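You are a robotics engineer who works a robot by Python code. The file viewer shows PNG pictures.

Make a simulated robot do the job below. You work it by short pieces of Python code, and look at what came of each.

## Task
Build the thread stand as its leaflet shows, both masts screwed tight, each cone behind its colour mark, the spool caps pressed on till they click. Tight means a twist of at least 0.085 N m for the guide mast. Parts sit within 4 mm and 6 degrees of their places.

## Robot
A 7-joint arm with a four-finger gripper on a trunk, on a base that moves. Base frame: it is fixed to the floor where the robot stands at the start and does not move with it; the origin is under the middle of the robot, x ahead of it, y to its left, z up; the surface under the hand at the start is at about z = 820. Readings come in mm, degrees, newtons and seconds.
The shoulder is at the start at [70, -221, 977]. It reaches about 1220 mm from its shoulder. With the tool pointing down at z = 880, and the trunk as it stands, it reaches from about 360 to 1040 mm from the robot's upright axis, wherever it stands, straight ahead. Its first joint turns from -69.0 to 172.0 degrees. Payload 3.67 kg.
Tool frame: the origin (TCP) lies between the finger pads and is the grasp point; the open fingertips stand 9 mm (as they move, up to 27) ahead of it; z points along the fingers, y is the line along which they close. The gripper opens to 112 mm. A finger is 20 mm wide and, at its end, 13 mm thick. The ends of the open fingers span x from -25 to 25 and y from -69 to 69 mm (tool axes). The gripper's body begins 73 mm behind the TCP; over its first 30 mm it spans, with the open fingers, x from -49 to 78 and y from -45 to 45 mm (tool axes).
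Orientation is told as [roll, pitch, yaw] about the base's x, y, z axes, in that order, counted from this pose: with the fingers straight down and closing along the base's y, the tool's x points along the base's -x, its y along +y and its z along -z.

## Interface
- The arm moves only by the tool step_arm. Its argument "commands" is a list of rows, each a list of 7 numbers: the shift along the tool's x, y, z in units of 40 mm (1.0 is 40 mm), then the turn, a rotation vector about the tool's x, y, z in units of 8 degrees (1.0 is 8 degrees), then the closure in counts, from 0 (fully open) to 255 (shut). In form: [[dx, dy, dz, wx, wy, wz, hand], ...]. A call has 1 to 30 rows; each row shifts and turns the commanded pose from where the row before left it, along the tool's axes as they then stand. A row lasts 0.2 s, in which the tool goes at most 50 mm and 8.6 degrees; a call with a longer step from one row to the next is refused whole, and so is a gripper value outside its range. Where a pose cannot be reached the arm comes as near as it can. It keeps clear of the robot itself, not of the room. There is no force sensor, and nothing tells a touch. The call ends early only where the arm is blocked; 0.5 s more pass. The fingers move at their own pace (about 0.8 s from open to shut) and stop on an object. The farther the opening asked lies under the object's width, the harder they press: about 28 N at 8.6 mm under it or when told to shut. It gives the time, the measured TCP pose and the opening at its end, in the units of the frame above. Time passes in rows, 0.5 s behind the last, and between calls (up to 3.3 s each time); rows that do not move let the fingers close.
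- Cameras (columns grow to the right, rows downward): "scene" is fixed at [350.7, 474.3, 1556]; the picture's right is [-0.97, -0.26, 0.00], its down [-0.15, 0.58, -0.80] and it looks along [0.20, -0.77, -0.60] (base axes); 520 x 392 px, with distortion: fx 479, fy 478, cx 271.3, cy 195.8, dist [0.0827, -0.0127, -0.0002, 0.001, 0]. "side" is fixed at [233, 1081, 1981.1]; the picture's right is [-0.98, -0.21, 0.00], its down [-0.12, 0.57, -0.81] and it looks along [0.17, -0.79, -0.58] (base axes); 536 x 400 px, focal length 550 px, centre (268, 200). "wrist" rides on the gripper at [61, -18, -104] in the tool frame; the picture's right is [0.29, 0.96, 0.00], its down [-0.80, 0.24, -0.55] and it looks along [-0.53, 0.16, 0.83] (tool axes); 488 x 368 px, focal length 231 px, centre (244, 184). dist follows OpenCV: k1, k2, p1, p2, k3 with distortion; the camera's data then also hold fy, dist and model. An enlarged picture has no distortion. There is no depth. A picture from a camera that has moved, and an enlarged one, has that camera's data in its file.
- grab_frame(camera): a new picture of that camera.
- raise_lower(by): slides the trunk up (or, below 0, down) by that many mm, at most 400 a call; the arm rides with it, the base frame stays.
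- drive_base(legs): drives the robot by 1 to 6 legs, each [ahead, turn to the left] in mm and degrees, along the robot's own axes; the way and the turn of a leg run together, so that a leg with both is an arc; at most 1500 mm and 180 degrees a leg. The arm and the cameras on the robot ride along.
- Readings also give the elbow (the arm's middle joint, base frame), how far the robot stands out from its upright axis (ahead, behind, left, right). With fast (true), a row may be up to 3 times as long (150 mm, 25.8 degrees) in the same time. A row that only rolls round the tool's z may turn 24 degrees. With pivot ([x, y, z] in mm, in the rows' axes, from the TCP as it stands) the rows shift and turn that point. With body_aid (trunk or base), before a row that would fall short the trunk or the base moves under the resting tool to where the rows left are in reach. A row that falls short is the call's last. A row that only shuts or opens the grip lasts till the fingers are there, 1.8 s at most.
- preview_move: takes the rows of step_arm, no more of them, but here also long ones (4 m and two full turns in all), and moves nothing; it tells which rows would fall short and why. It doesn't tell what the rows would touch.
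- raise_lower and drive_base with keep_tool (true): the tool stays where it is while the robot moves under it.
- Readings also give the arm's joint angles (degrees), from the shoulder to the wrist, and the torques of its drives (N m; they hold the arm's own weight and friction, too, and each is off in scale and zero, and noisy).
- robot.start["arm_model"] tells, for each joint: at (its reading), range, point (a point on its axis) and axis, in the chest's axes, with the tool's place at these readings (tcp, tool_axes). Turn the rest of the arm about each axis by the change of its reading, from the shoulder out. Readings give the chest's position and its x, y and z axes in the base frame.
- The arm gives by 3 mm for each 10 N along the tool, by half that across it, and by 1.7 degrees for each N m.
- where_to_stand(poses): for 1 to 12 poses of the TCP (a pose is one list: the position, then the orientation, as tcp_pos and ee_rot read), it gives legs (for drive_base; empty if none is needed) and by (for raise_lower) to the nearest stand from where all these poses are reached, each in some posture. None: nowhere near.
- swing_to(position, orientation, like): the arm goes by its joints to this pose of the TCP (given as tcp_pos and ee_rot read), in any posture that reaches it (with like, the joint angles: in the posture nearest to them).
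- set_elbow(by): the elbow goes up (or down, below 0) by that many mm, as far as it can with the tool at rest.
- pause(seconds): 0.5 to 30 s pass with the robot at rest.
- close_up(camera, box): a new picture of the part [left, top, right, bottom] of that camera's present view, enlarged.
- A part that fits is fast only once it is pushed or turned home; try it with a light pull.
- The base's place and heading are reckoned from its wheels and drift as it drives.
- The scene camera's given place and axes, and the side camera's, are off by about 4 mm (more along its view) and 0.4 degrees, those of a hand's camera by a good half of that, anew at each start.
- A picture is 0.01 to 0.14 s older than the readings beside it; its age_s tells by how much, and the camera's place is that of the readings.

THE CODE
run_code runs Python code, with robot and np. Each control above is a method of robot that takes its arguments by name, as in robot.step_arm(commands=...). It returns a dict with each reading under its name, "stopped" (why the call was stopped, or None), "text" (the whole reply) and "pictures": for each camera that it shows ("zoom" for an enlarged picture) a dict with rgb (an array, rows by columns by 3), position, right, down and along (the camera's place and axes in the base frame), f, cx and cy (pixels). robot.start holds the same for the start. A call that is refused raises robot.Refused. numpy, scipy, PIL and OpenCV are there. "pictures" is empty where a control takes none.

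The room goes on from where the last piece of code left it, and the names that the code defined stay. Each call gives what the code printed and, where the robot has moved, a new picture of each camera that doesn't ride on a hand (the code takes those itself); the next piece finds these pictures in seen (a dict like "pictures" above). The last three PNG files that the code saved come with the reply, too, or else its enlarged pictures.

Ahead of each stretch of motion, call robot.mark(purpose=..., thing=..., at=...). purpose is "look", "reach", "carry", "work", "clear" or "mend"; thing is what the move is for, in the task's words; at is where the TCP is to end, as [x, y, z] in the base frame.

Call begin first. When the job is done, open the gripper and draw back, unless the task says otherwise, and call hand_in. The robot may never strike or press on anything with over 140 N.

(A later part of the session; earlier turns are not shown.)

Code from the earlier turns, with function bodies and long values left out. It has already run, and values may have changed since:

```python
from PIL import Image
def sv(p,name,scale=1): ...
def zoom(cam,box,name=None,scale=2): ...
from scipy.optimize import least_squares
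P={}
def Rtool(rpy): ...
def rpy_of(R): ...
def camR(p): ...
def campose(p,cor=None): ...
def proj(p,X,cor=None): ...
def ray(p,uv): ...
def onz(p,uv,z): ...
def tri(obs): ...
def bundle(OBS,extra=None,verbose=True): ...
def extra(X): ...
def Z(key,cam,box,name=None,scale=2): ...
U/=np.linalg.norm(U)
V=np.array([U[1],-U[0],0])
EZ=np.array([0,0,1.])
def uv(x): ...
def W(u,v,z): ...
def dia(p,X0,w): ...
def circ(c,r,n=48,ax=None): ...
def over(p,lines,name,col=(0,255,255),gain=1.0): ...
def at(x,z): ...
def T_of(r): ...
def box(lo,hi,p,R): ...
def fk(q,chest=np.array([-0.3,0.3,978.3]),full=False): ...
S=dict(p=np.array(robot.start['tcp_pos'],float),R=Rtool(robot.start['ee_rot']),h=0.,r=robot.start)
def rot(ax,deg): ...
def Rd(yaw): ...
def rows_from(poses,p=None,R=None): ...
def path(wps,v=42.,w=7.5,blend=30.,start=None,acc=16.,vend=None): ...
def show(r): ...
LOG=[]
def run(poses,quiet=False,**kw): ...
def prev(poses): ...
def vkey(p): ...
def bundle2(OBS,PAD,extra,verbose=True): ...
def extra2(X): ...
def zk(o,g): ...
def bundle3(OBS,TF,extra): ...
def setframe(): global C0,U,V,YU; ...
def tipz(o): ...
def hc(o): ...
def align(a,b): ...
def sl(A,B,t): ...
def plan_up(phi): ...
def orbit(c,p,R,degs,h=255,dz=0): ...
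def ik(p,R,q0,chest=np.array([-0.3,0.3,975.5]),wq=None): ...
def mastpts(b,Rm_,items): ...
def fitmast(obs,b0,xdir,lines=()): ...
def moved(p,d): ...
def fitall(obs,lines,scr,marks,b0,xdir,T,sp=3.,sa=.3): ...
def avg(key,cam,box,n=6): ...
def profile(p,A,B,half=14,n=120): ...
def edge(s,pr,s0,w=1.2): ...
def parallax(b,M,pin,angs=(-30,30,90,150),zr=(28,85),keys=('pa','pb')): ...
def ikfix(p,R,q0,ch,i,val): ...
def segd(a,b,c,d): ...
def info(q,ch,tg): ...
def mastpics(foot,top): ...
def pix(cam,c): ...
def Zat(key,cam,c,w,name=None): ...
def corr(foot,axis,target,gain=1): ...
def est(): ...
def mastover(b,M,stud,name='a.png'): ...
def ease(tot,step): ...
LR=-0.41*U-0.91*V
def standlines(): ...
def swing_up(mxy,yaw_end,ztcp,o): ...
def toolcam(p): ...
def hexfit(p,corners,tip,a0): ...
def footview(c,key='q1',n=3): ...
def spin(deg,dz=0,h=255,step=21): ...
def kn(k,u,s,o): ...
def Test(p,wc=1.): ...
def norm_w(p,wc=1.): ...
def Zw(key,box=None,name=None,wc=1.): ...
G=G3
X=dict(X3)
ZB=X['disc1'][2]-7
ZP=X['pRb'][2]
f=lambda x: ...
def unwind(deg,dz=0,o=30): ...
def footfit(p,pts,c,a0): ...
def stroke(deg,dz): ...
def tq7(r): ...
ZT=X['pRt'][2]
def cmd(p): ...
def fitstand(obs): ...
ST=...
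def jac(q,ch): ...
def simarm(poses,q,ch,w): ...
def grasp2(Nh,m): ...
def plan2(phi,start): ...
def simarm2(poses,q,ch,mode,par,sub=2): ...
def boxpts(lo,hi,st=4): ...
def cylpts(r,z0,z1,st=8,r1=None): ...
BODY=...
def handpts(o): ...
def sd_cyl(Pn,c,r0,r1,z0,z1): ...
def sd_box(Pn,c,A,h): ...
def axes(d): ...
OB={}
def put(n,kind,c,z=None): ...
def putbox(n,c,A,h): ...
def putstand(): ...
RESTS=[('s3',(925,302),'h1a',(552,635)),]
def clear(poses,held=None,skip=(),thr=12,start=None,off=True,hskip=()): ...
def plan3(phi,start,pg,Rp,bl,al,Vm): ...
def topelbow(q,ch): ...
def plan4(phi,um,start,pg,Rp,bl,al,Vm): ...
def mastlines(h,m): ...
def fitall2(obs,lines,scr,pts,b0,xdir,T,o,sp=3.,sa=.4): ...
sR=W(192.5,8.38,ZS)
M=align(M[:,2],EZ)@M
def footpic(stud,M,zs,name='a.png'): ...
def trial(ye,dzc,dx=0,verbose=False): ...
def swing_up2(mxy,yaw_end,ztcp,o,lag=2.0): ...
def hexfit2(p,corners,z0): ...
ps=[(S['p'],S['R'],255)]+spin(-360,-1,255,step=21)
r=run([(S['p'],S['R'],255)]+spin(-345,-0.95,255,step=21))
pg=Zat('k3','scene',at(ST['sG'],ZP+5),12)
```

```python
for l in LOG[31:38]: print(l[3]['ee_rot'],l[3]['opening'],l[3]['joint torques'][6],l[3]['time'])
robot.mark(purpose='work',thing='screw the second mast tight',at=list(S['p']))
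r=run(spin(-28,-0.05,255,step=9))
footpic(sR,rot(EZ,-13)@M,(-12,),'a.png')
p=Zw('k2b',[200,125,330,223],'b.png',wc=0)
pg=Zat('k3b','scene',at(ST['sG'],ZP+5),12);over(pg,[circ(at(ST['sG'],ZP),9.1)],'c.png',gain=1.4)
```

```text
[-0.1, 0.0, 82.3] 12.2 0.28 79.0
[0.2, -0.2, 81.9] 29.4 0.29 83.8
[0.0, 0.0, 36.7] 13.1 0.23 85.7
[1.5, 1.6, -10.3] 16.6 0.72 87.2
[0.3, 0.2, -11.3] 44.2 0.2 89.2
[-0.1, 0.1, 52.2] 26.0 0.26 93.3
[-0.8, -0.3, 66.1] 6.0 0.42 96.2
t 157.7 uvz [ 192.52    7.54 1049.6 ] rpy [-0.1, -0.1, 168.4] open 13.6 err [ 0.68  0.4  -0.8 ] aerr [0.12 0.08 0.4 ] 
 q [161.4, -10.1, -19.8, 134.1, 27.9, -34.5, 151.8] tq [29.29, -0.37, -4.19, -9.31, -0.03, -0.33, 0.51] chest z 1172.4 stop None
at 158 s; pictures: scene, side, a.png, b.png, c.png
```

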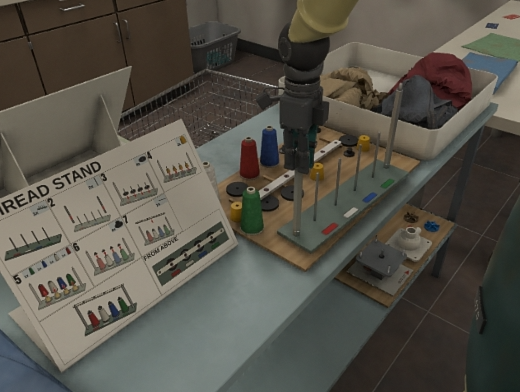

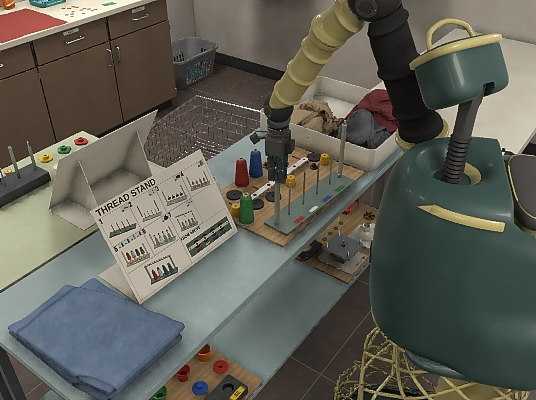

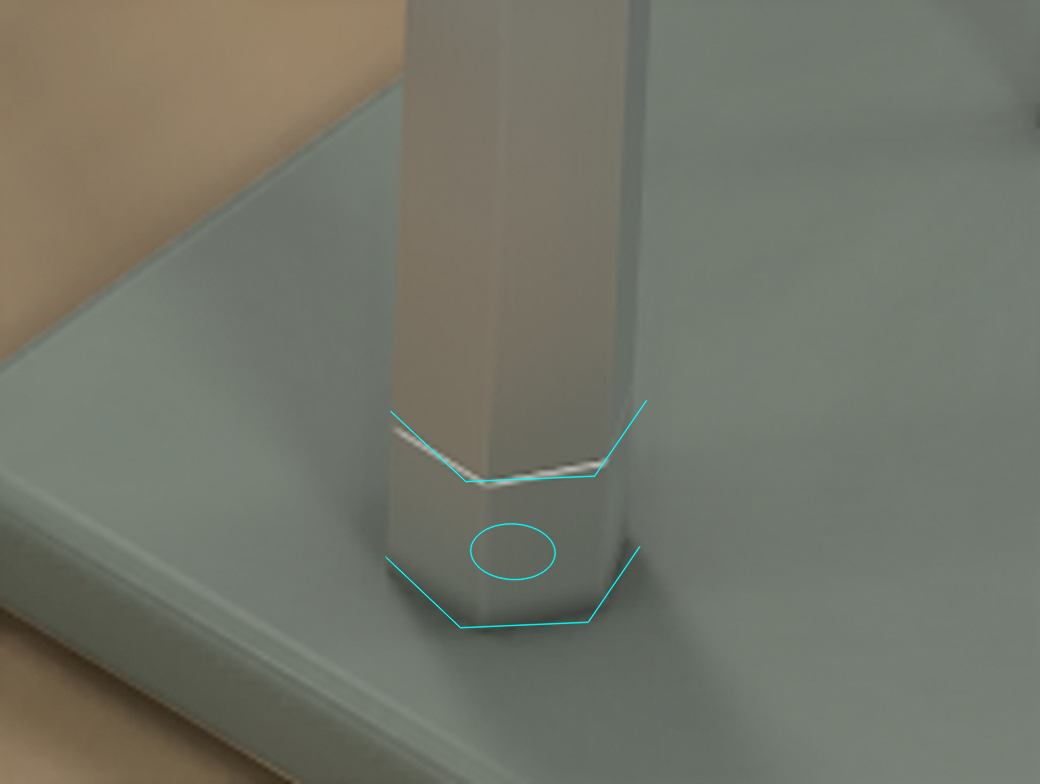

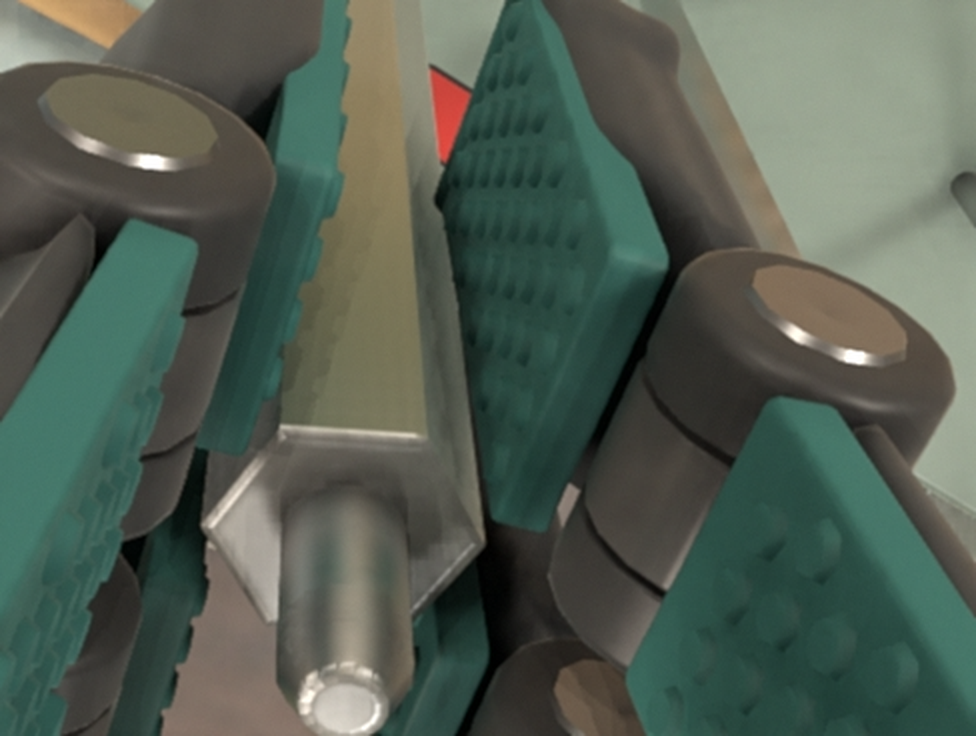

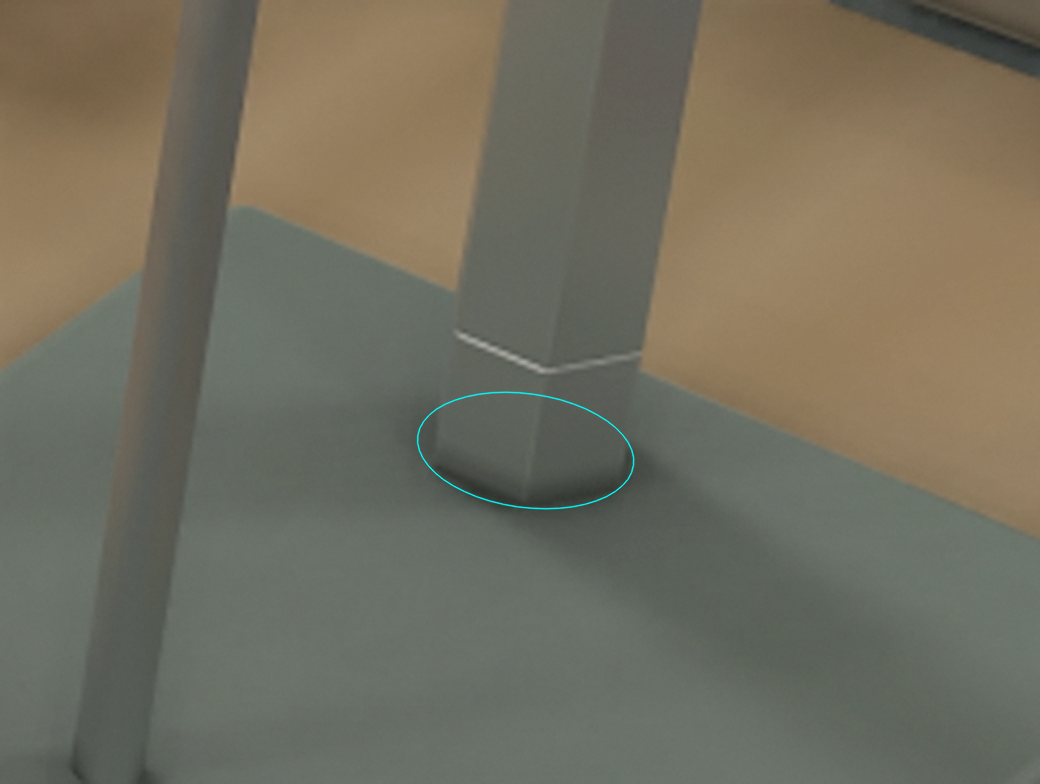

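```python
put('mastR','mast',sR,ZP)
print({k:np.round(uv(v),1) for k,v in X.items()});print(list(OB));print(G)
def partlines():
    L=[]
    for k,v in X.items():
        if k.startswith('disc'): L+=[circ(at(v,ZB+7),29),circ(at(v,ZB+7),3.8)]
        elif k in('yA','yB','yC','yD'): L+=[circ(at(v,ZB+35),14.5),circ(at(v,ZB+35),3.9),circ(at(v,ZB),18.75)]
        elif k in('red','blue','green','white'): L+=[circ(at(v,ZB+110),9),circ(at(v,ZB+110),6),circ(at(v,ZB),27)]
        elif k in('c1','c2','c3','cN'): L+=[circ(at(v,ZB+17.5),7.8),circ(at(v,ZB+4),15.75)]
        elif k in('bh1','bh2'): L+=[circ(at(v,847.4),5)]
    return L
p=Z('b1','scene',[205,135,310,240]);over(p,partlines(),'a.png',gain=1.4)
p=Z('b2','scene',[295,110,395,185]);over(p,partlines(),'b.png',gain=1.4)
p=Zw('b3',None,'c.png',wc=0)
```

```text
{'Fh_m': array([-24.9, 199.2, 855.3]), 'Fh_p': array([-24.6, 208.3, 855.1]), 'Ft_m': array([-244.1,  199.7,  854.8]), 'Ft_p': array([-243.8,  208.5,  855. ]), 'Nh_m': array([ 22.2,  71.8, 847.2]), 'Nh_p': array([ 22.3,  81. , 846.6]), 'Nt_m': array([-197.1,   64.4,  846.1]), 'Nt_p': array([-197.1,   73.4,  846.6]), 'bh2': array([-198.2,  158. ,  847.4]), 'blue': array([-15.4, 255. , 941.5]), 'c1': array([-87.5, 258.8, 848.9]), 'c2': array([-139.4,  259.1,  849. ]), 'c3': array([-243.3,  259. ,  848.9]), 'cN': array([-192.6,  106.9,  848.9]), 'disc1': array([135.9, 139.8, 838.4]), 'disc2': array([ 63.4, 117. , 838.4]), 'disc3': array([137.9, 236.4, 838.4]), 'disc4': array([-248.3,  144.5,  838.4]), 'e1': array([106.6, 166.5, 847.4]), 'e2': array([ 26.5, 164.3, 847.4]), 'e3': array([-53.5, 162.1, 847.4]), 'e4': array([-132.9,  160. ,  847.4]), 'mB': array([-40.9, -44. , 845.4]), 'mR': array([119.9, -44.2, 845.3]), 'mW': array([ 39.3, -44.2, 845.4]), 'pBb': array([-40. ,   0.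 , 845.5]), 'pBt': array([-40.1,   0. , 977.1]), 'pGb': array([-119.9,   -0.1,  845.5]), 'pGt': array([-120.,    0.,  977.]), 'pRb': array([120. ,  -0.1, 845.4]), 'pRt': array([120. ,   0. , 977.2]), 'pWb': array([ 40.1,  -0.1, 845.4]), 'pWt': array([ 40.1,  -0. , 977.2]), 'sGt': array([-180.8,   -1.5,  859.3]), 'sRt': array([187.2,  -1.4, 859.3]), 'yB': array([-242.4,   92.2,  866.4]), 'yC': array([-39.8, 113.4, 866.4]), 'yD': array([-197. ,  260.1,  866.3]), 'yA': array([217.3, 162.8, 866.4]), 'green': array([225.1, 111.3, 941.5]), 'white': array([214.6, 259.1, 941.5]), 'bh1': array([171.9, 168.6, 847.4]), 'red': array([ 63.9, 259.3, 941.5])}
['disc1', 'disc2', 'disc3', 'disc4', 'yA', 'yB', 'yC', 'yD', 'red', 'blue', 'green', 'white', 'c1', 'c2', 'c3', 'cN', 'pinR', 'pinW', 'pinB', 'pinG', 'plate', 'mastG', 'mastR', 'bar', 'bin', 'leaflet', 'board', 'rest-208', 'rest-79', 'rest55', 'rest183']
{'xo': np.float64(24.842453976513863), 'xi': np.float64(5.176566463621512), 'dp': np.float64(0.40720574664065007), 'Lt': np.float64(48.5804410316205), 'xb': np.float64(26.381358742659618), 'yb': np.float64(28.037751382680018), 'zb': np.float64(-77.78735951449143), 'xk': np.float64(26.3271301723478), 'dk': np.float64(13.14240079809834), 'L': np.float64(55.789619661580545), 'xs': np.float64(19.080928392786916), 'ys': np.float64(40.72284676214286), 'z1': np.float64(-129.09241724152494), 'z2': np.float64(-86.93042490659667)}
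at 158 s; pictures: a.png, b.png, c.png
```

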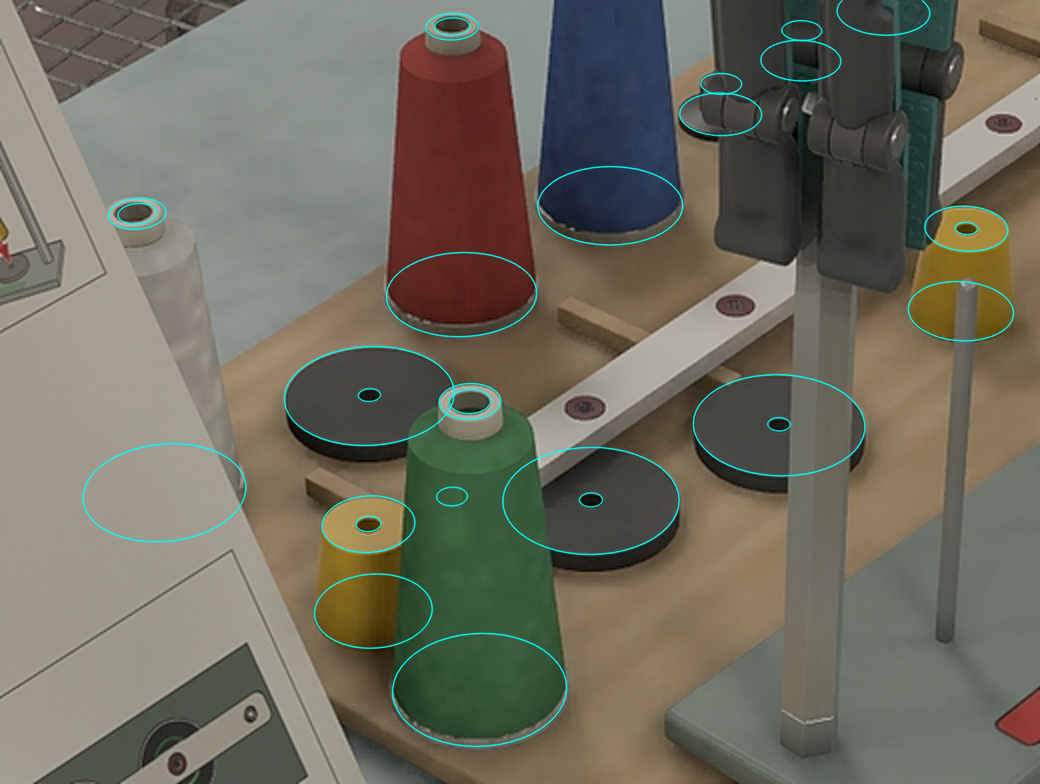

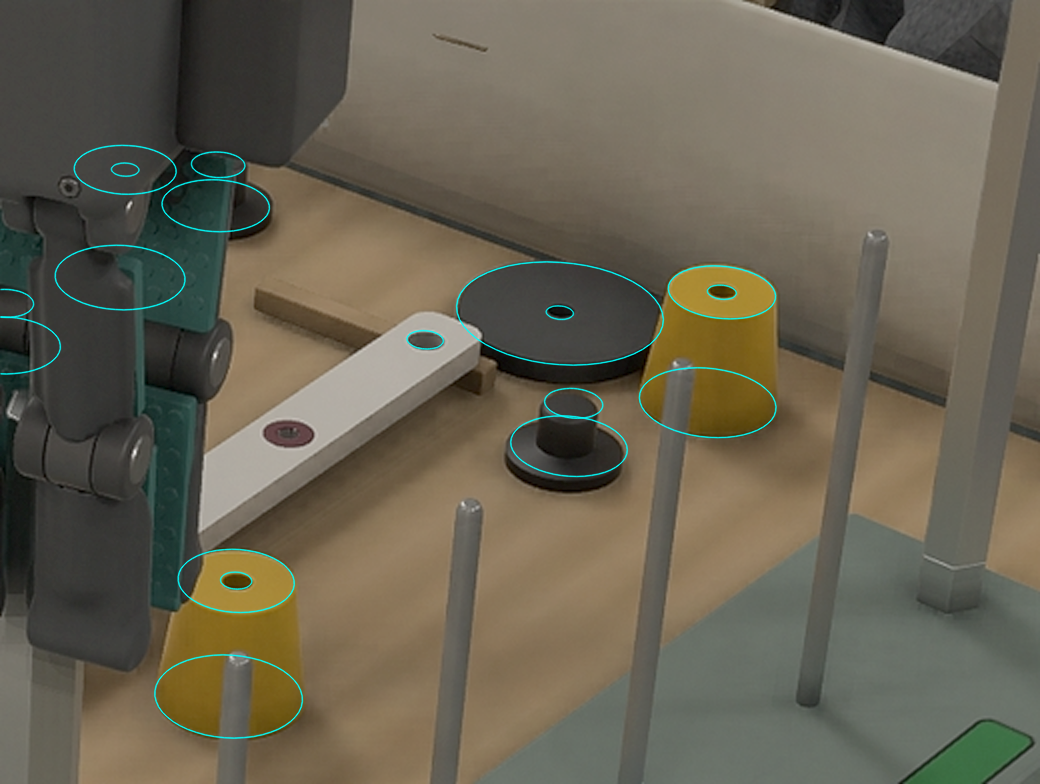

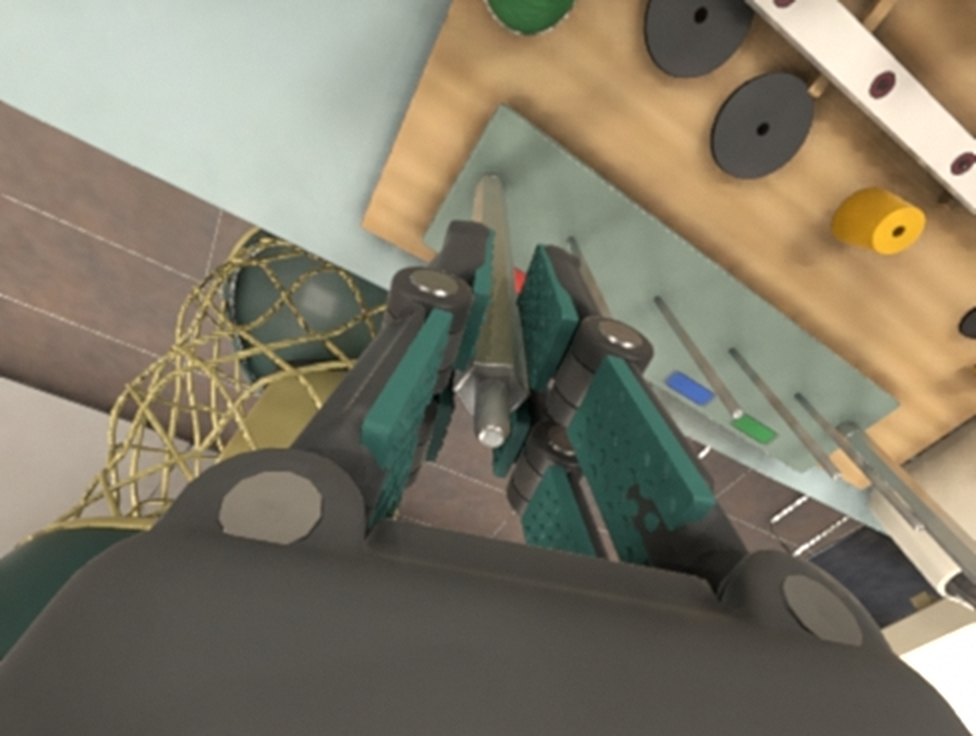

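```python
import re
print(RESTS)
for n in ['bar','bin','leaflet','board','rest-208','rest-79','rest55','rest183']:
    print(n,[np.round(uv(c.cell_contents),1) if getattr(c.cell_contents,'shape',None)==(3,) and abs(c.cell_contents[2])>500 else np.round(c.cell_contents,2).tolist() for c in (OB[n].__closure__ or [])])
def boxlines(n):
    d={k:c.cell_contents for k,c in zip(OB[n].__code__.co_freevars,OB[n].__closure__)};c,A,h=d['c'],d['A'],np.array(d['h'])
    sq=np.array([[1,1],[1,-1],[-1,-1],[-1,1],[1,1]])
    return [np.array([c+A@(np.array([a,b,s])*h) for a,b in sq]) for s in (1,-1)]
BL=sum([boxlines(n) for n in ['bar','rest-208','rest-79','rest55','rest183']],[])
p=Zat('b1','scene',W(120,160,840),38);over(p,BL,'a.png',gain=1.4)
p=Zat('b2','scene',W(-240,150,870),38);over(p,BL+boxlines('bin'),'b.png',gain=1.4)
p=Zat('b4','side',W(-240,150,870),38);over(p,BL+boxlines('bin'),'c.png',gain=1.4)
print(BODY.min(0),BODY.max(0))
```

```text
[('s3', (925, 302), 'h1a', (552, 635))]
bar [[[0.43, 0.9, 0.0], [0.9, -0.43, 0.0], [0.0, 0.0, 1.0]], array([-13.2, 163.3, 843.4]), [195, 11, 4]]
bin [[[0.41, 0.91, 0.0], [0.91, -0.41, 0.0], [0.0, 0.0, 1.0]], array([-500.,  190.,  870.]), [203, 280, 50]]
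leaflet [[[0.46, 0.45, 0.77], [0.89, -0.22, -0.4], [-0.0, 0.87, -0.5]], array([484.2, 191.5, 950.5]), [210, 151, 3]]
board []
rest-208 [[[0.41, 0.91, 0.0], [0.91, -0.41, 0.0], [0.0, 0.0, 1.0]], array([-208.5,  179. ,  835.4]), [4.2, 37.0, 4.0]]
rest-79 [[[0.41, 0.91, 0.0], [0.91, -0.41, 0.0], [0.0, 0.0, 1.0]], array([-79. , 178.5, 835.4]), [4.2, 38.5, 4.0]]
rest55 [[[0.41, 0.91, 0.0], [0.91, -0.41, 0.0], [0.0, 0.0, 1.0]], array([ 55.6, 178.5, 835.4]), [4.2, 37.5, 4.0]]
rest183 [[[0.41, 0.91, 0.0], [0.91, -0.41, 0.0], [0.0, 0.0, 1.0]], array([183.5, 180. , 835.4]), [4.2, 37.0, 4.0]]
[ -57.51  -57.51 -279.  ] [ 88.    57.51 -73.  ]
at 158 s; pictures: a.png, b.png, c.png
```

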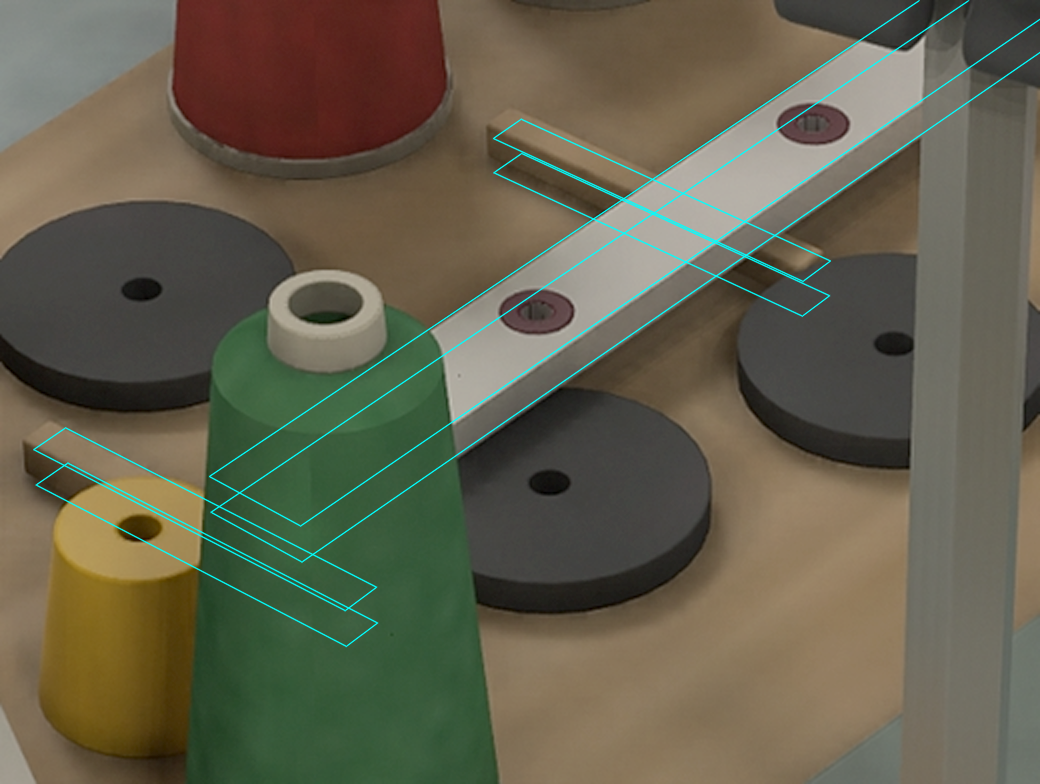

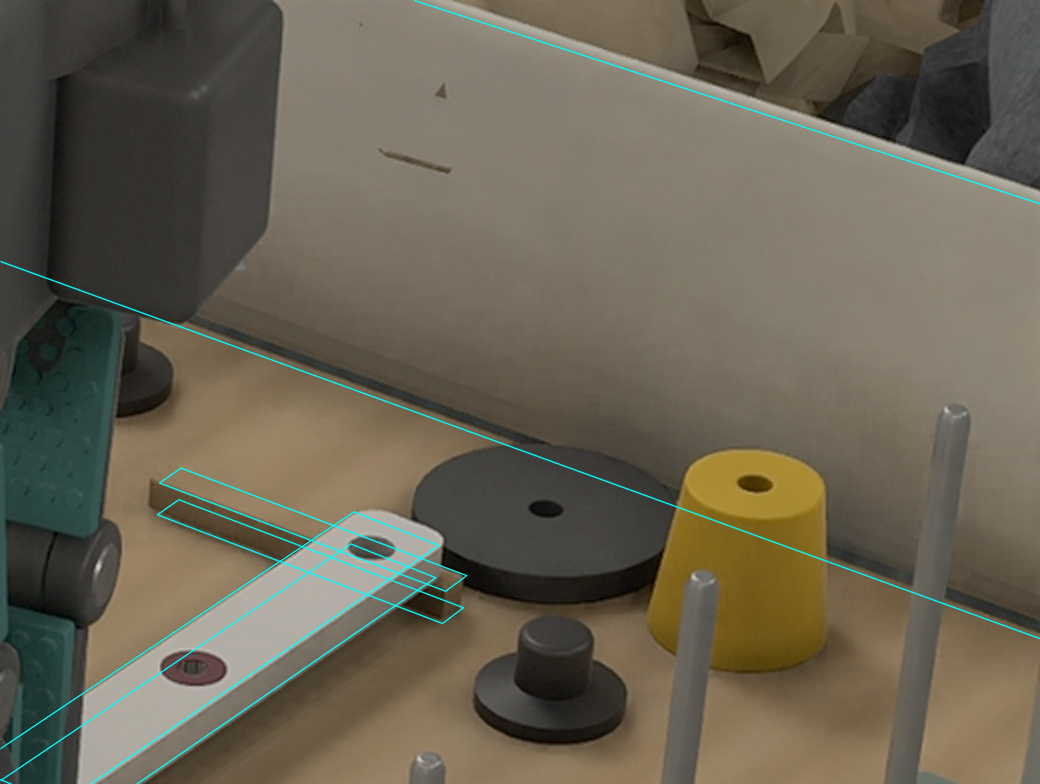

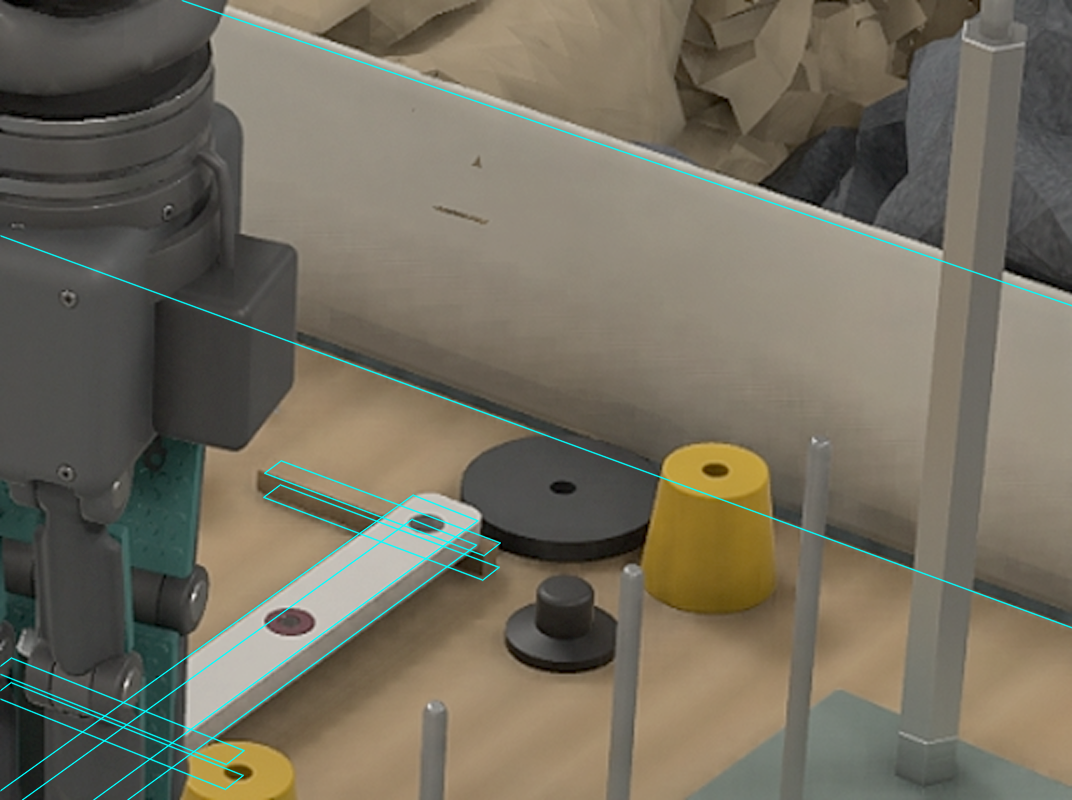

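```python
for k,u_ in [('b1',(806,268)),('b1',(825,255)),('b1',(488,122)),('b1',(510,110)),('b1',(25,438)),('b1',(48,423)),('b2',(445,585)),('b2',(462,574)),('b2',(150,480))]: print(np.round(uv(onz(P[k],u_,ZB+8)),1))
Auv=np.stack([U,V,EZ],1)
for n,u_ in [('rest-208',-208.3),('rest-79',-78),('rest55',53.6),('rest183',183.2)]: putbox(n,W(u_,181.6,ZB+4),Auv,[4.1,38,4])
db=X['bh1']-X['bh2'];db[2]=0;db/=np.linalg.norm(db);putbox('bar',at((X['bh1']+X['bh2'])/2,843.4),axes(db),[197,11,4])
X['cN']=onz(P['b2'],(556,632),848.9);print('cN',uv(X['cN']));put('cN','cap',X['cN'])
def Rt_(yaw,tilt): return Rd(yaw)@rot(np.array([0,1.,0]),tilt)
def mind(p,R,o,skip):
    Pn=p+handpts(o)@R.T
    ds={n:f(Pn).min() for n,f in OB.items() if n not in skip and n!='board'};n=min(ds,key=ds.get);return round(float(ds[n]),1),n
def search(n,o,skip,tilts=(0,),offs=(0,),yaws=range(-180,180,5),zlow=1.0,top=6):
    out=[]
    for t in tilts:
        for dx in offs:
            for y in yaws:
                R=Rt_(y,t);tz=tipz(58)
                if t==0: g=np.array([dx,0,tz])
                else: g=np.array([25*np.sign((R.T@-EZ)[0]),0,tz])
                p=at(X[n],ZB+zlow)-R@g
                out.append((mind(p,R,o,skip+[n]),y,t,dx))
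    out.sort(key=lambda a:-a[0][0]);print(n,[o_ for o_ in out[:top]])
search('disc2',66,[],offs=(0,));search('disc2',66,[],offs=(-10,10))
search('disc3',66,[]);search('disc3',66,[],offs=(-10,10))
search('disc1',66,['disc2'],offs=(-20,-15,-10,10,15,20))
search('disc1',66,['disc2'],tilts=(-40,-25,25,40))
search('disc4',66,[],tilts=(-45,-30,30,45))
```

```text
[ 56.1 143.2 839.4]
[ 50.5 143.  839.4]
[ 56.1 220.4 839.4]
[ 50.3 219.7 839.4]
[186.1 220.6 839.4]
[180.2 220.5 839.4]
[-206.4  143.5  839.4]
[-212.6  143.2  839.4]
[-204.1  218.4  839.4]
cN [-190.5   107.09  848.9 ]
disc2 [((1.1, 'disc1'), -40, 0, 0), ((1.1, 'disc1'), 140, 0, 0), ((0.5, 'disc1'), -35, 0, 0), ((0.5, 'disc1'), 145, 0, 0), ((-0.5, 'disc1'), -30, 0, 0), ((-0.5, 'disc1'), 150, 0, 0)]
disc2 [((4.7, 'disc1'), -5, 0, -10), ((4.7, 'disc1'), 175, 0, 10), ((4.0, 'bar'), 0, 0, -10), ((4.0, 'bar'), -180, 0, 10), ((2.0, 'disc1'), -10, 0, -10), ((2.0, 'disc1'), 170, 0, 10)]
disc3 [((11.1, 'white'), 65, 0, 0), ((9.9, 'bar'), 60, 0, 0), ((9.5, 'bar'), -110, 0, 0), ((9.5, 'bar'), 70, 0, 0), ((7.9, 'bar'), -105, 0, 0), ((7.9, 'rest183'), 55, 0, 0)]
disc3 [((11.6, 'bar'), 100, 0, -10), ((11.5, 'bar'), 65, 0, -10), ((10.5, 'bar'), 95, 0, -10), ((10.4, 'bar'), 70, 0, -10), ((9.7, 'bar'), 75, 0, -10), ((9.7, 'bar'), 90, 0, -10)]
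disc1 [((3.3, 'bar'), -15, 0, -20), ((3.3, 'bar'), 165, 0, 20), ((1.8, 'rest183'), -20, 0, -20), ((1.8, 'rest183'), 160, 0, 20), ((-0.5, 'bar'), -10, 0, -20), ((-0.5, 'bar'), 170, 0, 20)]
disc1 [((3.3, 'rest183'), 160, -25, 0), ((3.3, 'rest183'), -20, 25, 0), ((1.7, 'bar'), 165, -25, 0), ((1.7, 'bar'), -15, 25, 0), ((0.3, 'bar'), 160, -40, 0), ((0.3, 'bar'), -20, 40, 0)]
disc4 [((-5.9, 'bin'), 170, -45, 0), ((-5.9, 'bin'), -10, 45, 0), ((-6.1, 'bin'), -25, -45, 0), ((-6.1, 'bin'), 175, -45, 0), ((-6.1, 'bin'), -5, 45, 0), ((-6.1, 'bin'), 155, 45, 0)]
at 158 s; pictures: none, as the robot has not moved
```

```python
for n,u_ in [('rest-208',-209),('rest-79',-78),('rest55',53.3),('rest183',183.2)]: putbox(n,W(u_,181.6,ZB+4),Auv,[3.3,38.6,4])
def pinscan(pin,o,ztcp,dx=0,yaws=range(-180,180,15),skip=()):
    print(pin,dx,' '.join('%d:%.0f'%(y,mind(at(ST[pin],ztcp)-Rd(y)[:,0]*dx,Rd(y),o,['pin'+pin]+list(skip))[0]) for y in yaws))
for pin in 'RWBG':
    for dx in (0,10,-10,18,-18): pinscan(pin,66,908,dx)
search('disc2',64,[],offs=(8,10,12),yaws=range(150,200,2))
search('disc1',64,['disc2'],offs=(14,16,18,20),yaws=range(150,180,2),top=12)
print(np.unique(np.round(BODY[BODY[:,0]>31],0),axis=0).min(0),np.round(BODY[BODY[:,0]>60]).min(0),np.round(BODY[BODY[:,0]>60]).max(0),np.round(BODY[(BODY[:,0]<-31)&(BODY[:,2]>-140)]).min(0),np.round(BODY[(BODY[:,0]<-31)&(BODY[:,2]>-140)]).max(0))
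```

```text
R 0 -180:-4 -165:5 -150:-6 -135:-6 -120:-8 -105:9 -90:15 -75:10 -60:-0 -45:-2 -30:1 -15:-1 0:-4 15:7 30:5 45:4 60:6 75:5 90:2 105:10 120:-0 135:-2 150:1 165:-1
R 10 -180:5 -165:3 -150:-8 -135:-6 -120:-8 -105:9 -90:22 -75:20 -60:10 -45:-1 -30:1 -15:-1 0:-6 15:-2 30:4 45:-6 60:-4 75:-5 90:-1 105:1 120:-8 135:-2 150:1 165:-0
R -10 -180:-6 -165:-2 -150:-2 -135:-6 -120:-6 -105:8 -90:9 -75:1 -60:-8 -45:-2 -30:1 -15:-0 0:5 15:16 30:11 45:14 60:16 75:15 90:11 105:14 120:10 135:-1 150:1 165:-1
R 18 -180:13 -165:3 -150:-6 -135:-6 -120:-8 -105:9 -90:19 -75:12 -60:10 -45:4 -30:1 -15:-1 0:-6 15:-8 30:-1 45:-6 60:-7 75:-6 90:-1 105:-7 120:-9 135:-2 150:1 165:1
R -18 -180:-6 -165:-8 -150:-1 -135:-1 -120:-4 -105:1 -90:2 -75:-7 -60:-9 -45:-2 -30:1 -15:1 0:13 15:8 30:18 45:22 60:24 75:23 90:18 105:12 120:10 135:4 150:1 165:-1
W 0 -180:17 -165:26 -150:27 -135:27 -120:27 -105:30 -90:28 -75:30 -60:18 -45:19 -30:22 -15:20 0:17 15:26 30:27 45:27 60:27 75:30 90:28 105:30 120:18 135:19 150:22 165:20
W 10 -180:13 -165:16 -150:24 -135:21 -120:23 -105:22 -90:22 -75:20 -60:12 -45:19 -30:22 -15:20 0:13 15:16 30:24 45:21 60:23 75:22 90:22 105:20 120:12 135:19 150:22 165:20
W -10 -180:13 -165:16 -150:27 -135:27 -120:27 -105:32 -90:30 -75:20 -60:12 -45:19 -30:22 -15:20 0:13 15:16 30:27 45:27 60:27 75:32 90:30 105:20 120:12 135:19 150:22 165:20
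W 18 -180:13 -165:8 -150:19 -135:16 -120:18 -105:17 -90:19 -75:12 -60:10 -45:19 -30:22 -15:21 0:13 15:8 30:19 45:16 60:18 75:17 90:19 105:12 120:10 135:19 150:22 165:21
W -18 -180:13 -165:8 -150:19 -135:24 -120:27 -105:29 -90:22 -75:12 -60:10 -45:19 -30:22 -15:21 0:13 15:8 30:19 45:27 60:27 75:29 90:22 105:12 120:10 135:19 150:22 165:21
B 0 -180:17 -165:26 -150:27 -135:27 -120:27 -105:30 -90:28 -75:30 -60:18 -45:19 -30:22 -15:20 0:17 15:26 30:27 45:27 60:27 75:30 90:28 105:30 120:18 135:19 150:22 165:20
B 10 -180:13 -165:16 -150:24 -135:21 -120:23 -105:22 -90:22 -75:20 -60:12 -45:19 -30:22 -15:20 0:13 15:16 30:24 45:21 60:23 75:22 90:22 105:20 120:12 135:19 150:22 165:20
B -10 -180:13 -165:16 -150:27 -135:27 -120:27 -105:32 -90:30 -75:20 -60:12 -45:19 -30:22 -15:20 0:13 15:16 30:27 45:27 60:27 75:32 90:30 105:20 120:12 135:19 150:22 165:20
B 18 -180:13 -165:8 -150:19 -135:16 -120:18 -105:17 -90:19 -75:12 -60:10 -45:19 -30:22 -15:21 0:13 15:8 30:19 45:16 60:18 75:17 90:19 105:12 120:10 135:19 150:22 165:21
B -18 -180:13 -165:8 -150:19 -135:27 -120:27 -105:29 -90:22 -75:12 -60:10 -45:19 -30:22 -15:21 0:13 15:8 30:19 45:24 60:27 75:29 90:22 105:12 120:10 135:19 150:22 165:21
G 0 -180:-4 -165:8 -150:5 -135:4 -120:7 -105:5 -90:3 -75:10 -60:-1 -45:-2 -30:1 -15:-0 0:-4 15:5 30:-6 45:-6 60:-8 75:9 90:15 105:10 120:-1 135:-2 150:1 165:-0
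G 10 -180:-6 -165:-2 -150:4 -135:-5 -120:-3 -105:-5 -90:-1 -75:0 -60:-8 -45:-2 -30:1 -15:-0 0:5 15:3 30:-8 45:-6 60:-8 75:9 90:22 105:20 120:9 135:-1 150:1 165:-0
G -10 -180:5 -165:16 -150:11 -135:14 -120:17 -105:15 -90:11 -75:14 -60:9 -45:-1 -30:1 -15:-0 0:-6 15:-2 30:-2 45:-7 60:-6 75:8 90:9 105:0 120:-8 135:-2 150:1 165:-0
G 18 -180:-6 -165:-8 -150:-0 -135:-6 -120:-7 -105:-6 -90:-1 -75:-7 -60:-9 -45:-1 -30:1 -15:2 0:13 15:3 30:-6 45:-6 60:-8 75:9 90:19 105:12 120:10 135:4 150:1 165:-0
G -18 -180:13 -165:8 -150:18 -135:22 -120:25 -105:23 -90:18 -75:12 -60:10 -45:4 -30:1 -15:-0 0:-6 15:-8 30:-0 45:-1 60:-4 75:1 90:2 105:-7 120:-9 135:-1 150:1 165:2
disc2 [((7.6, 'disc1'), 176, 0, 12), ((7.5, 'bar'), 178, 0, 12), ((6.4, 'disc1'), 174, 0, 12), ((6.3, 'bar'), 180, 0, 12), ((5.8, 'disc1'), 176, 0, 10), ((5.7, 'bar'), 178, 0, 10)]
disc1 [((4.3, 'bar'), 164, 0, 20), ((2.9, 'rest183'), 162, 0, 20), ((2.7, 'bar'), 166, 0, 20), ((2.3, 'bar'), 164, 0, 18), ((1.3, 'rest183'), 160, 0, 20), ((1.2, 'bar'), 168, 0, 20), ((0.9, 'rest183'), 162, 0, 18), ((0.8, 'bar'), 166, 0, 18), ((0.3, 'bar'), 164, 0, 16), ((-0.2, 'rest183'), 158, 0, 20), ((-0.2, 'bar'), 170, 0, 20), ((-0.6, 'rest183'), 150, 0, 18)]
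[  31.  -41. -270.] [  64.  -36. -135.] [ 88.  -4. -96.] [ -49.  -22. -135.] [-33.  22. -84.]
at 158 s; pictures: none, as the robot has not moved
```

```python
def pinsheet(name,cam='scene',z=ZT,w=6,pins='RWBG',extra=None):
    tiles=[]
    for c in pins:
        x,y=pix(cam,at(ST[c],z));p=avg('pin'+c,cam,[x-w,y-w*.754,x+w,y+w*.754],2)
        over(p,[circ(at(ST[c],z-2),3),at(ST[c],z)]+(extra(c) if extra else []),'t.png',gain=1.4);tiles.append(np.array(Image.open('t.png').resize((520,392),Image.LANCZOS)))
    while len(tiles)%2: tiles.append(tiles[0]*0)
    Image.fromarray(np.concatenate([np.concatenate(tiles[i:i+2],1) for i in range(0,len(tiles),2)],0)).save(name)
pinsheet('a.png');pinsheet('b.png',z=ZP+2)
import os;os.remove('t.png')
print(np.linalg.norm(proj(P['pinR'],at(ST['R'],ZP))-proj(P['pinR'],at(ST['R'],ZP)+LR))/2)
```

```text
6.759129673805563
at 158 s; pictures: a.png, b.png
```

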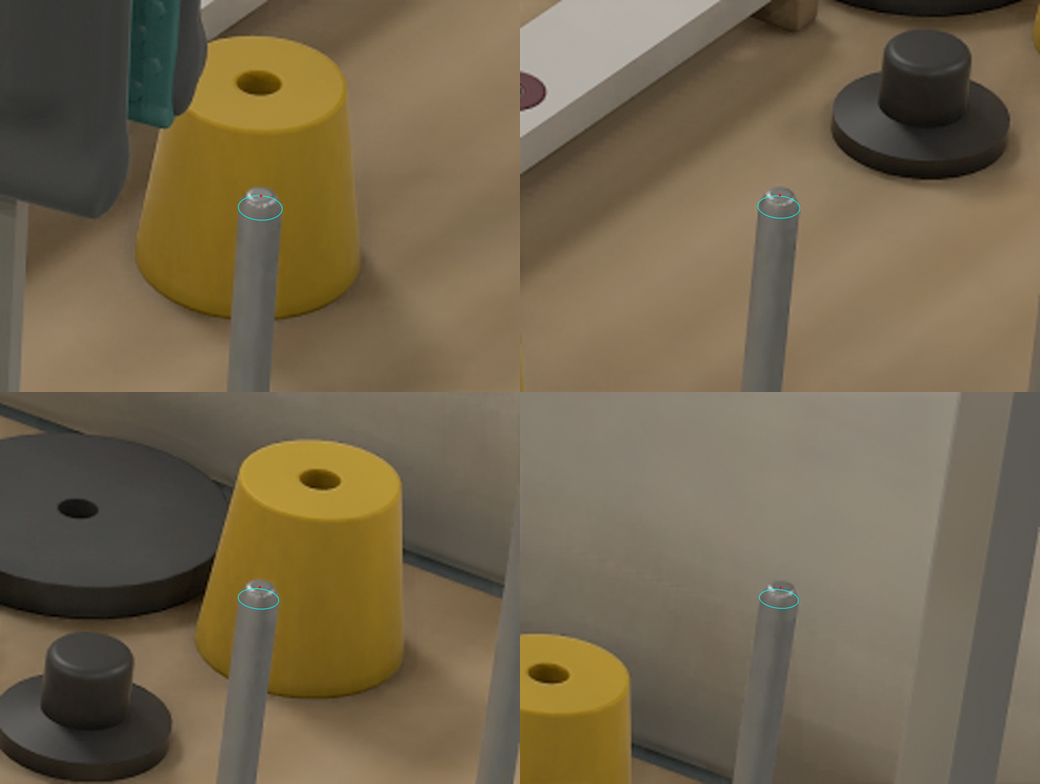

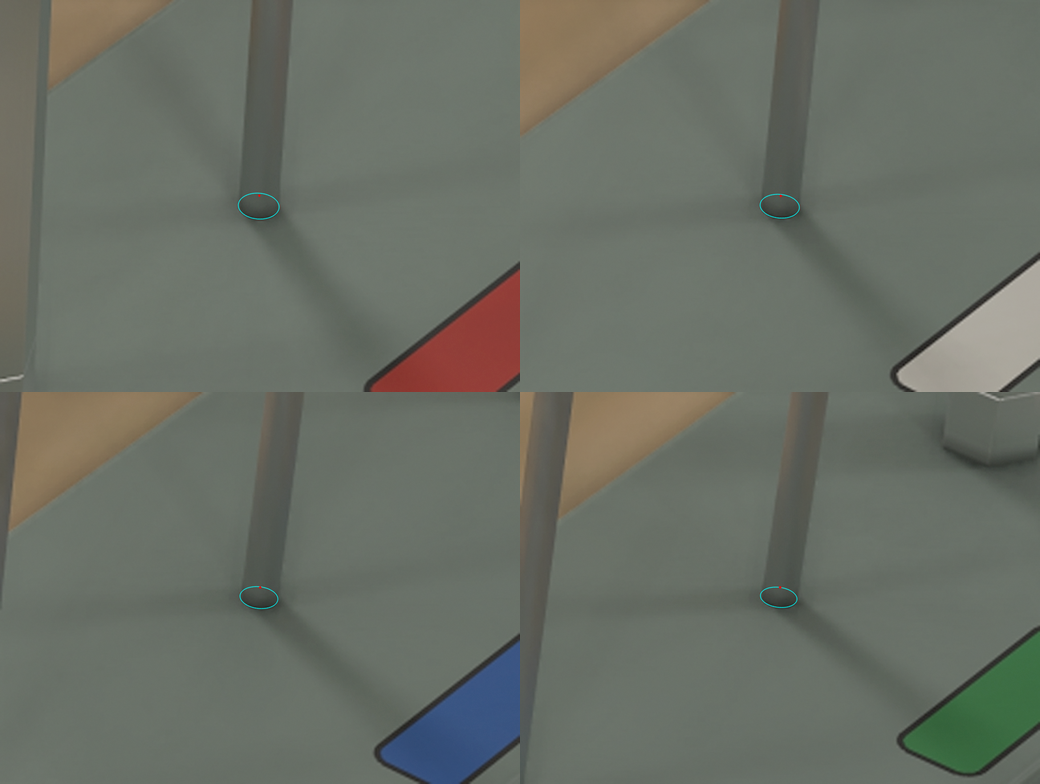

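```python
x=hexfit(P['k2'],[(-90,(210,502)),(-30,(313,414)),(30,(449,451)),(90,(481,566)),(-150,(247,608))],(346,703),0)
print('true z',1065.2+x[2],'cmd',S['p'][2])
def grasp_pose(c,yaw,z,dx=0,dy=0):
    R=Rd(yaw);return cmd(at(c,z)-R[:,0]*dx-R[:,1]*dy),R
def simchk(ps):
    q=np.array(S['r']['joint angles']);c=np.array(S['r']['chest position']);qs=np.array(simarm(ps,q,c,[1]*7))
    print('n',len(ps),'qmin',np.round(qs.min(0)),'qmax',np.round(qs.max(0)),'end',info(qs[-1],c,ps[-1][0]),'lowest elbow',round(min(fk(q,c,True)[2][3][2] for q in qs)))
pg,Rg=grasp_pose(X['disc2'],176,ZB+1.2+tipz(58),dx=12)
p0_,R0_=S['p'],S['R']
ps=[(p0_,R0_,hc(40))]+path([(p0_+R0_[:,0]*62,R0_,hc(64),30),(pg+60*EZ,Rg,hc(64)),(pg+14*EZ,Rg,hc(64),25,0)],start=(p0_,R0_,hc(40)),blend=40)
clear(ps,thr=20);simchk(ps);prev(ps)
```

```text
mast in tool x,y,z,turn [ -0.75   0.33 -14.78  -0.56] [-1. -2. -1.  3.  3.  0. -1. -2. -0.  0.  1.  1.]
true z 1050.4185337188708 cmd 1050.4
near: [((-0.9, 0), ('hand', 'mastR')), ((8.8, 11), ('hand', 'bar')), ((9.6, 11), ('hand', 'disc2')), ((11.8, 11), ('hand', 'disc1')), ((14.9, 11), ('hand', 'rest55')), ((16.1, 11), ('hand', 'board'))]
n 12 qmin [141. -10. -27. 123.  21. -37. 136.] qmax [161.  14. -20. 134.  28. -17. 153.] end (array([141.,  14., -25., 123.,  21., -17., 136.]), 'elbow', array([ 118.,  -61., 1539.]), 'LOS', [181, 182]) lowest elbow 1539
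every row is in reach
at 158 s; pictures: scene, side
```

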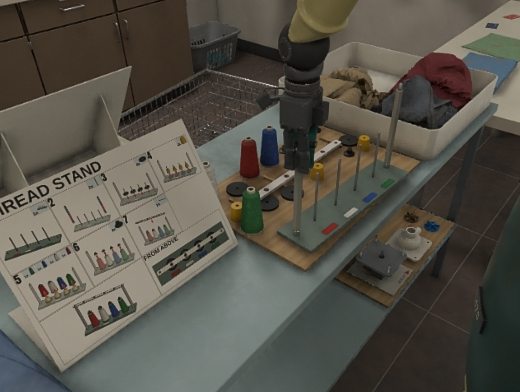

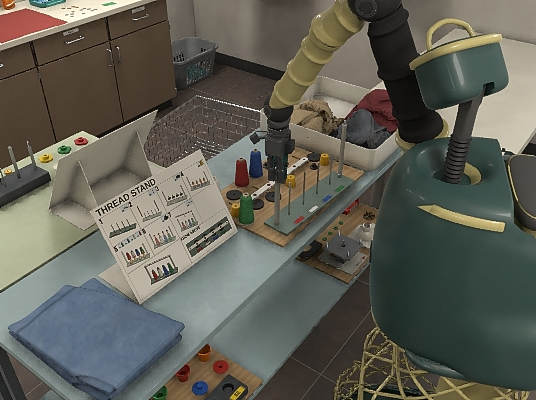

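```python
from scipy.ndimage import map_coordinates,gaussian_filter
def ring(c,r,n=72,a0=0,a1=360,A=np.eye(3)):
    a=np.radians(np.linspace(a0,a1,n,endpoint=False));e=np.stack([np.cos(a),np.sin(a),0*a],1)@A.T;t=np.stack([-np.sin(a),np.cos(a),0*a],1)@A.T
    return c+r*e,t
def snap(p,Xs,Ts,rng):
    if 'blur' not in p: p['blur']=gaussian_filter(np.sqrt(p['rgb'].astype(float))*16,(0.8,0.8,0))
    im=p['blur'];q=proj(p,Xs)/2-.5;t=proj(p,Xs+.2*Ts)/2-.5-q;t/=np.linalg.norm(t,axis=1)[:,None];nr=np.stack([t[:,1],-t[:,0]],1)
    s=np.arange(-rng,rng+.01,.25);prof=0
    for k in (-1.5,0,1.5):
        g=q[:,None]+s[None,:,None]*nr[:,None]+k*t[:,None]
        prof=prof+np.stack([map_coordinates(im[...,c],[g[...,1],g[...,0]],order=1,mode='nearest') for c in range(3)],-1)/3
    gr=np.linalg.norm(np.gradient(prof,axis=1),axis=2)*4;gr=gaussian_filter(gr,(0,1));i=(gr*np.exp(-.5*(s/rng/1.2)**2)).argmax(1);m=gr[np.arange(len(i)),i]
    ok=(q[:,0]>3)&(q[:,0]<im.shape[1]-4)&(q[:,1]>3)&(q[:,1]<im.shape[0]-4)&(i>0)&(i<len(s)-1)&(m>2.5)
    return (q+s[i][:,None]*nr+.5)*2,nr,ok
def fitrings(views,sig=(3,3,3),rngs=(10,6,3,2),d0=(0,0,0),name=None,quiet=False):
    """views: [(picture,[(X,T),..])]; returns the shift of the rings that fits the edges"""
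    d=np.array(d0,float)
    for rng in rngs:
        D=[]
        for p,rs in views:
            Xs=np.concatenate([a for a,b in rs]);Ts=np.concatenate([b for a,b in rs]);e,nr,ok=snap(p,Xs+d,Ts,rng);D.append((p,Xs[ok],e[ok],nr[ok]))
        f=lambda x:np.concatenate([((proj(p,Xs+x)-e)*nr).sum(1)/2 for p,Xs,e,nr in D]+[3*x/np.array(sig)*.6])
        s=least_squares(f,d,loss='cauchy',f_scale=max(.5,rng/6));d=s.x
    if not quiet: print('shift uvz',np.round([d@U,d@V,d[2]],2),'inliers',int((abs(s.fun[:-3])<.8).sum()),'of',sum(len(a) for p,rs in views for a,b in rs))
    if name: over(views[0][0],[np.concatenate([a,a[:1]])+d if np.linalg.norm(a[0]-a[-1])<2*np.linalg.norm(a[0]-a[1]) else a+d for a,b in views[0][1]],name,gain=1.4)
    return d
def Zwat(key,c,w,wc=1.):
    p=Zw(key,None,None,wc);x,y=proj(p,c)/2;x=np.clip(x,w,488-w);y=np.clip(y,w*.754,368-w*.754)
    return Zw(key,[round(x-w),round(y-w*.754),round(x+w),round(y+w*.754)],None,wc)
robot.mark(purpose='reach',thing='first disc',at=list(pg))
r=run(ps)
c=X['disc2'];p=Zwat('g1',c,75)
d=fitrings([(p,[ring(at(c,ZB+7),28.8),ring(at(c,ZB+7),3.8,24)])],name='a.png')
print('T-cmd',uv(p['T'][0])-uv(S['p']),'true-cmd',uv(p['T'][0]-d)-uv(S['p']))
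Zat('g2','scene',at(c,850),30,'b.png')
```

```text
t 160.7 uvz [ 58.15 104.98 866.5 ] rpy [-0.1, 0.1, 175.7] open 63.5 err [-0.53  0.48 -3.25] aerr [ 0.09 -0.11 -0.3 ] 
 q [140.5, 14.0, -25.3, 122.8, 21.0, -17.1, 136.0] tq [38.6, -14.74, -1.36, -7.48, 0.01, 0.07, 0.22] chest z 1172.6 stop None
shift uvz [ 0.26 -0.44  1.28] inliers 93 of 96
T-cmd [-0.44  0.71 -1.64] true-cmd [-0.7   1.15 -2.92]
at 161 s; pictures: scene, side, a.png, b.png
```

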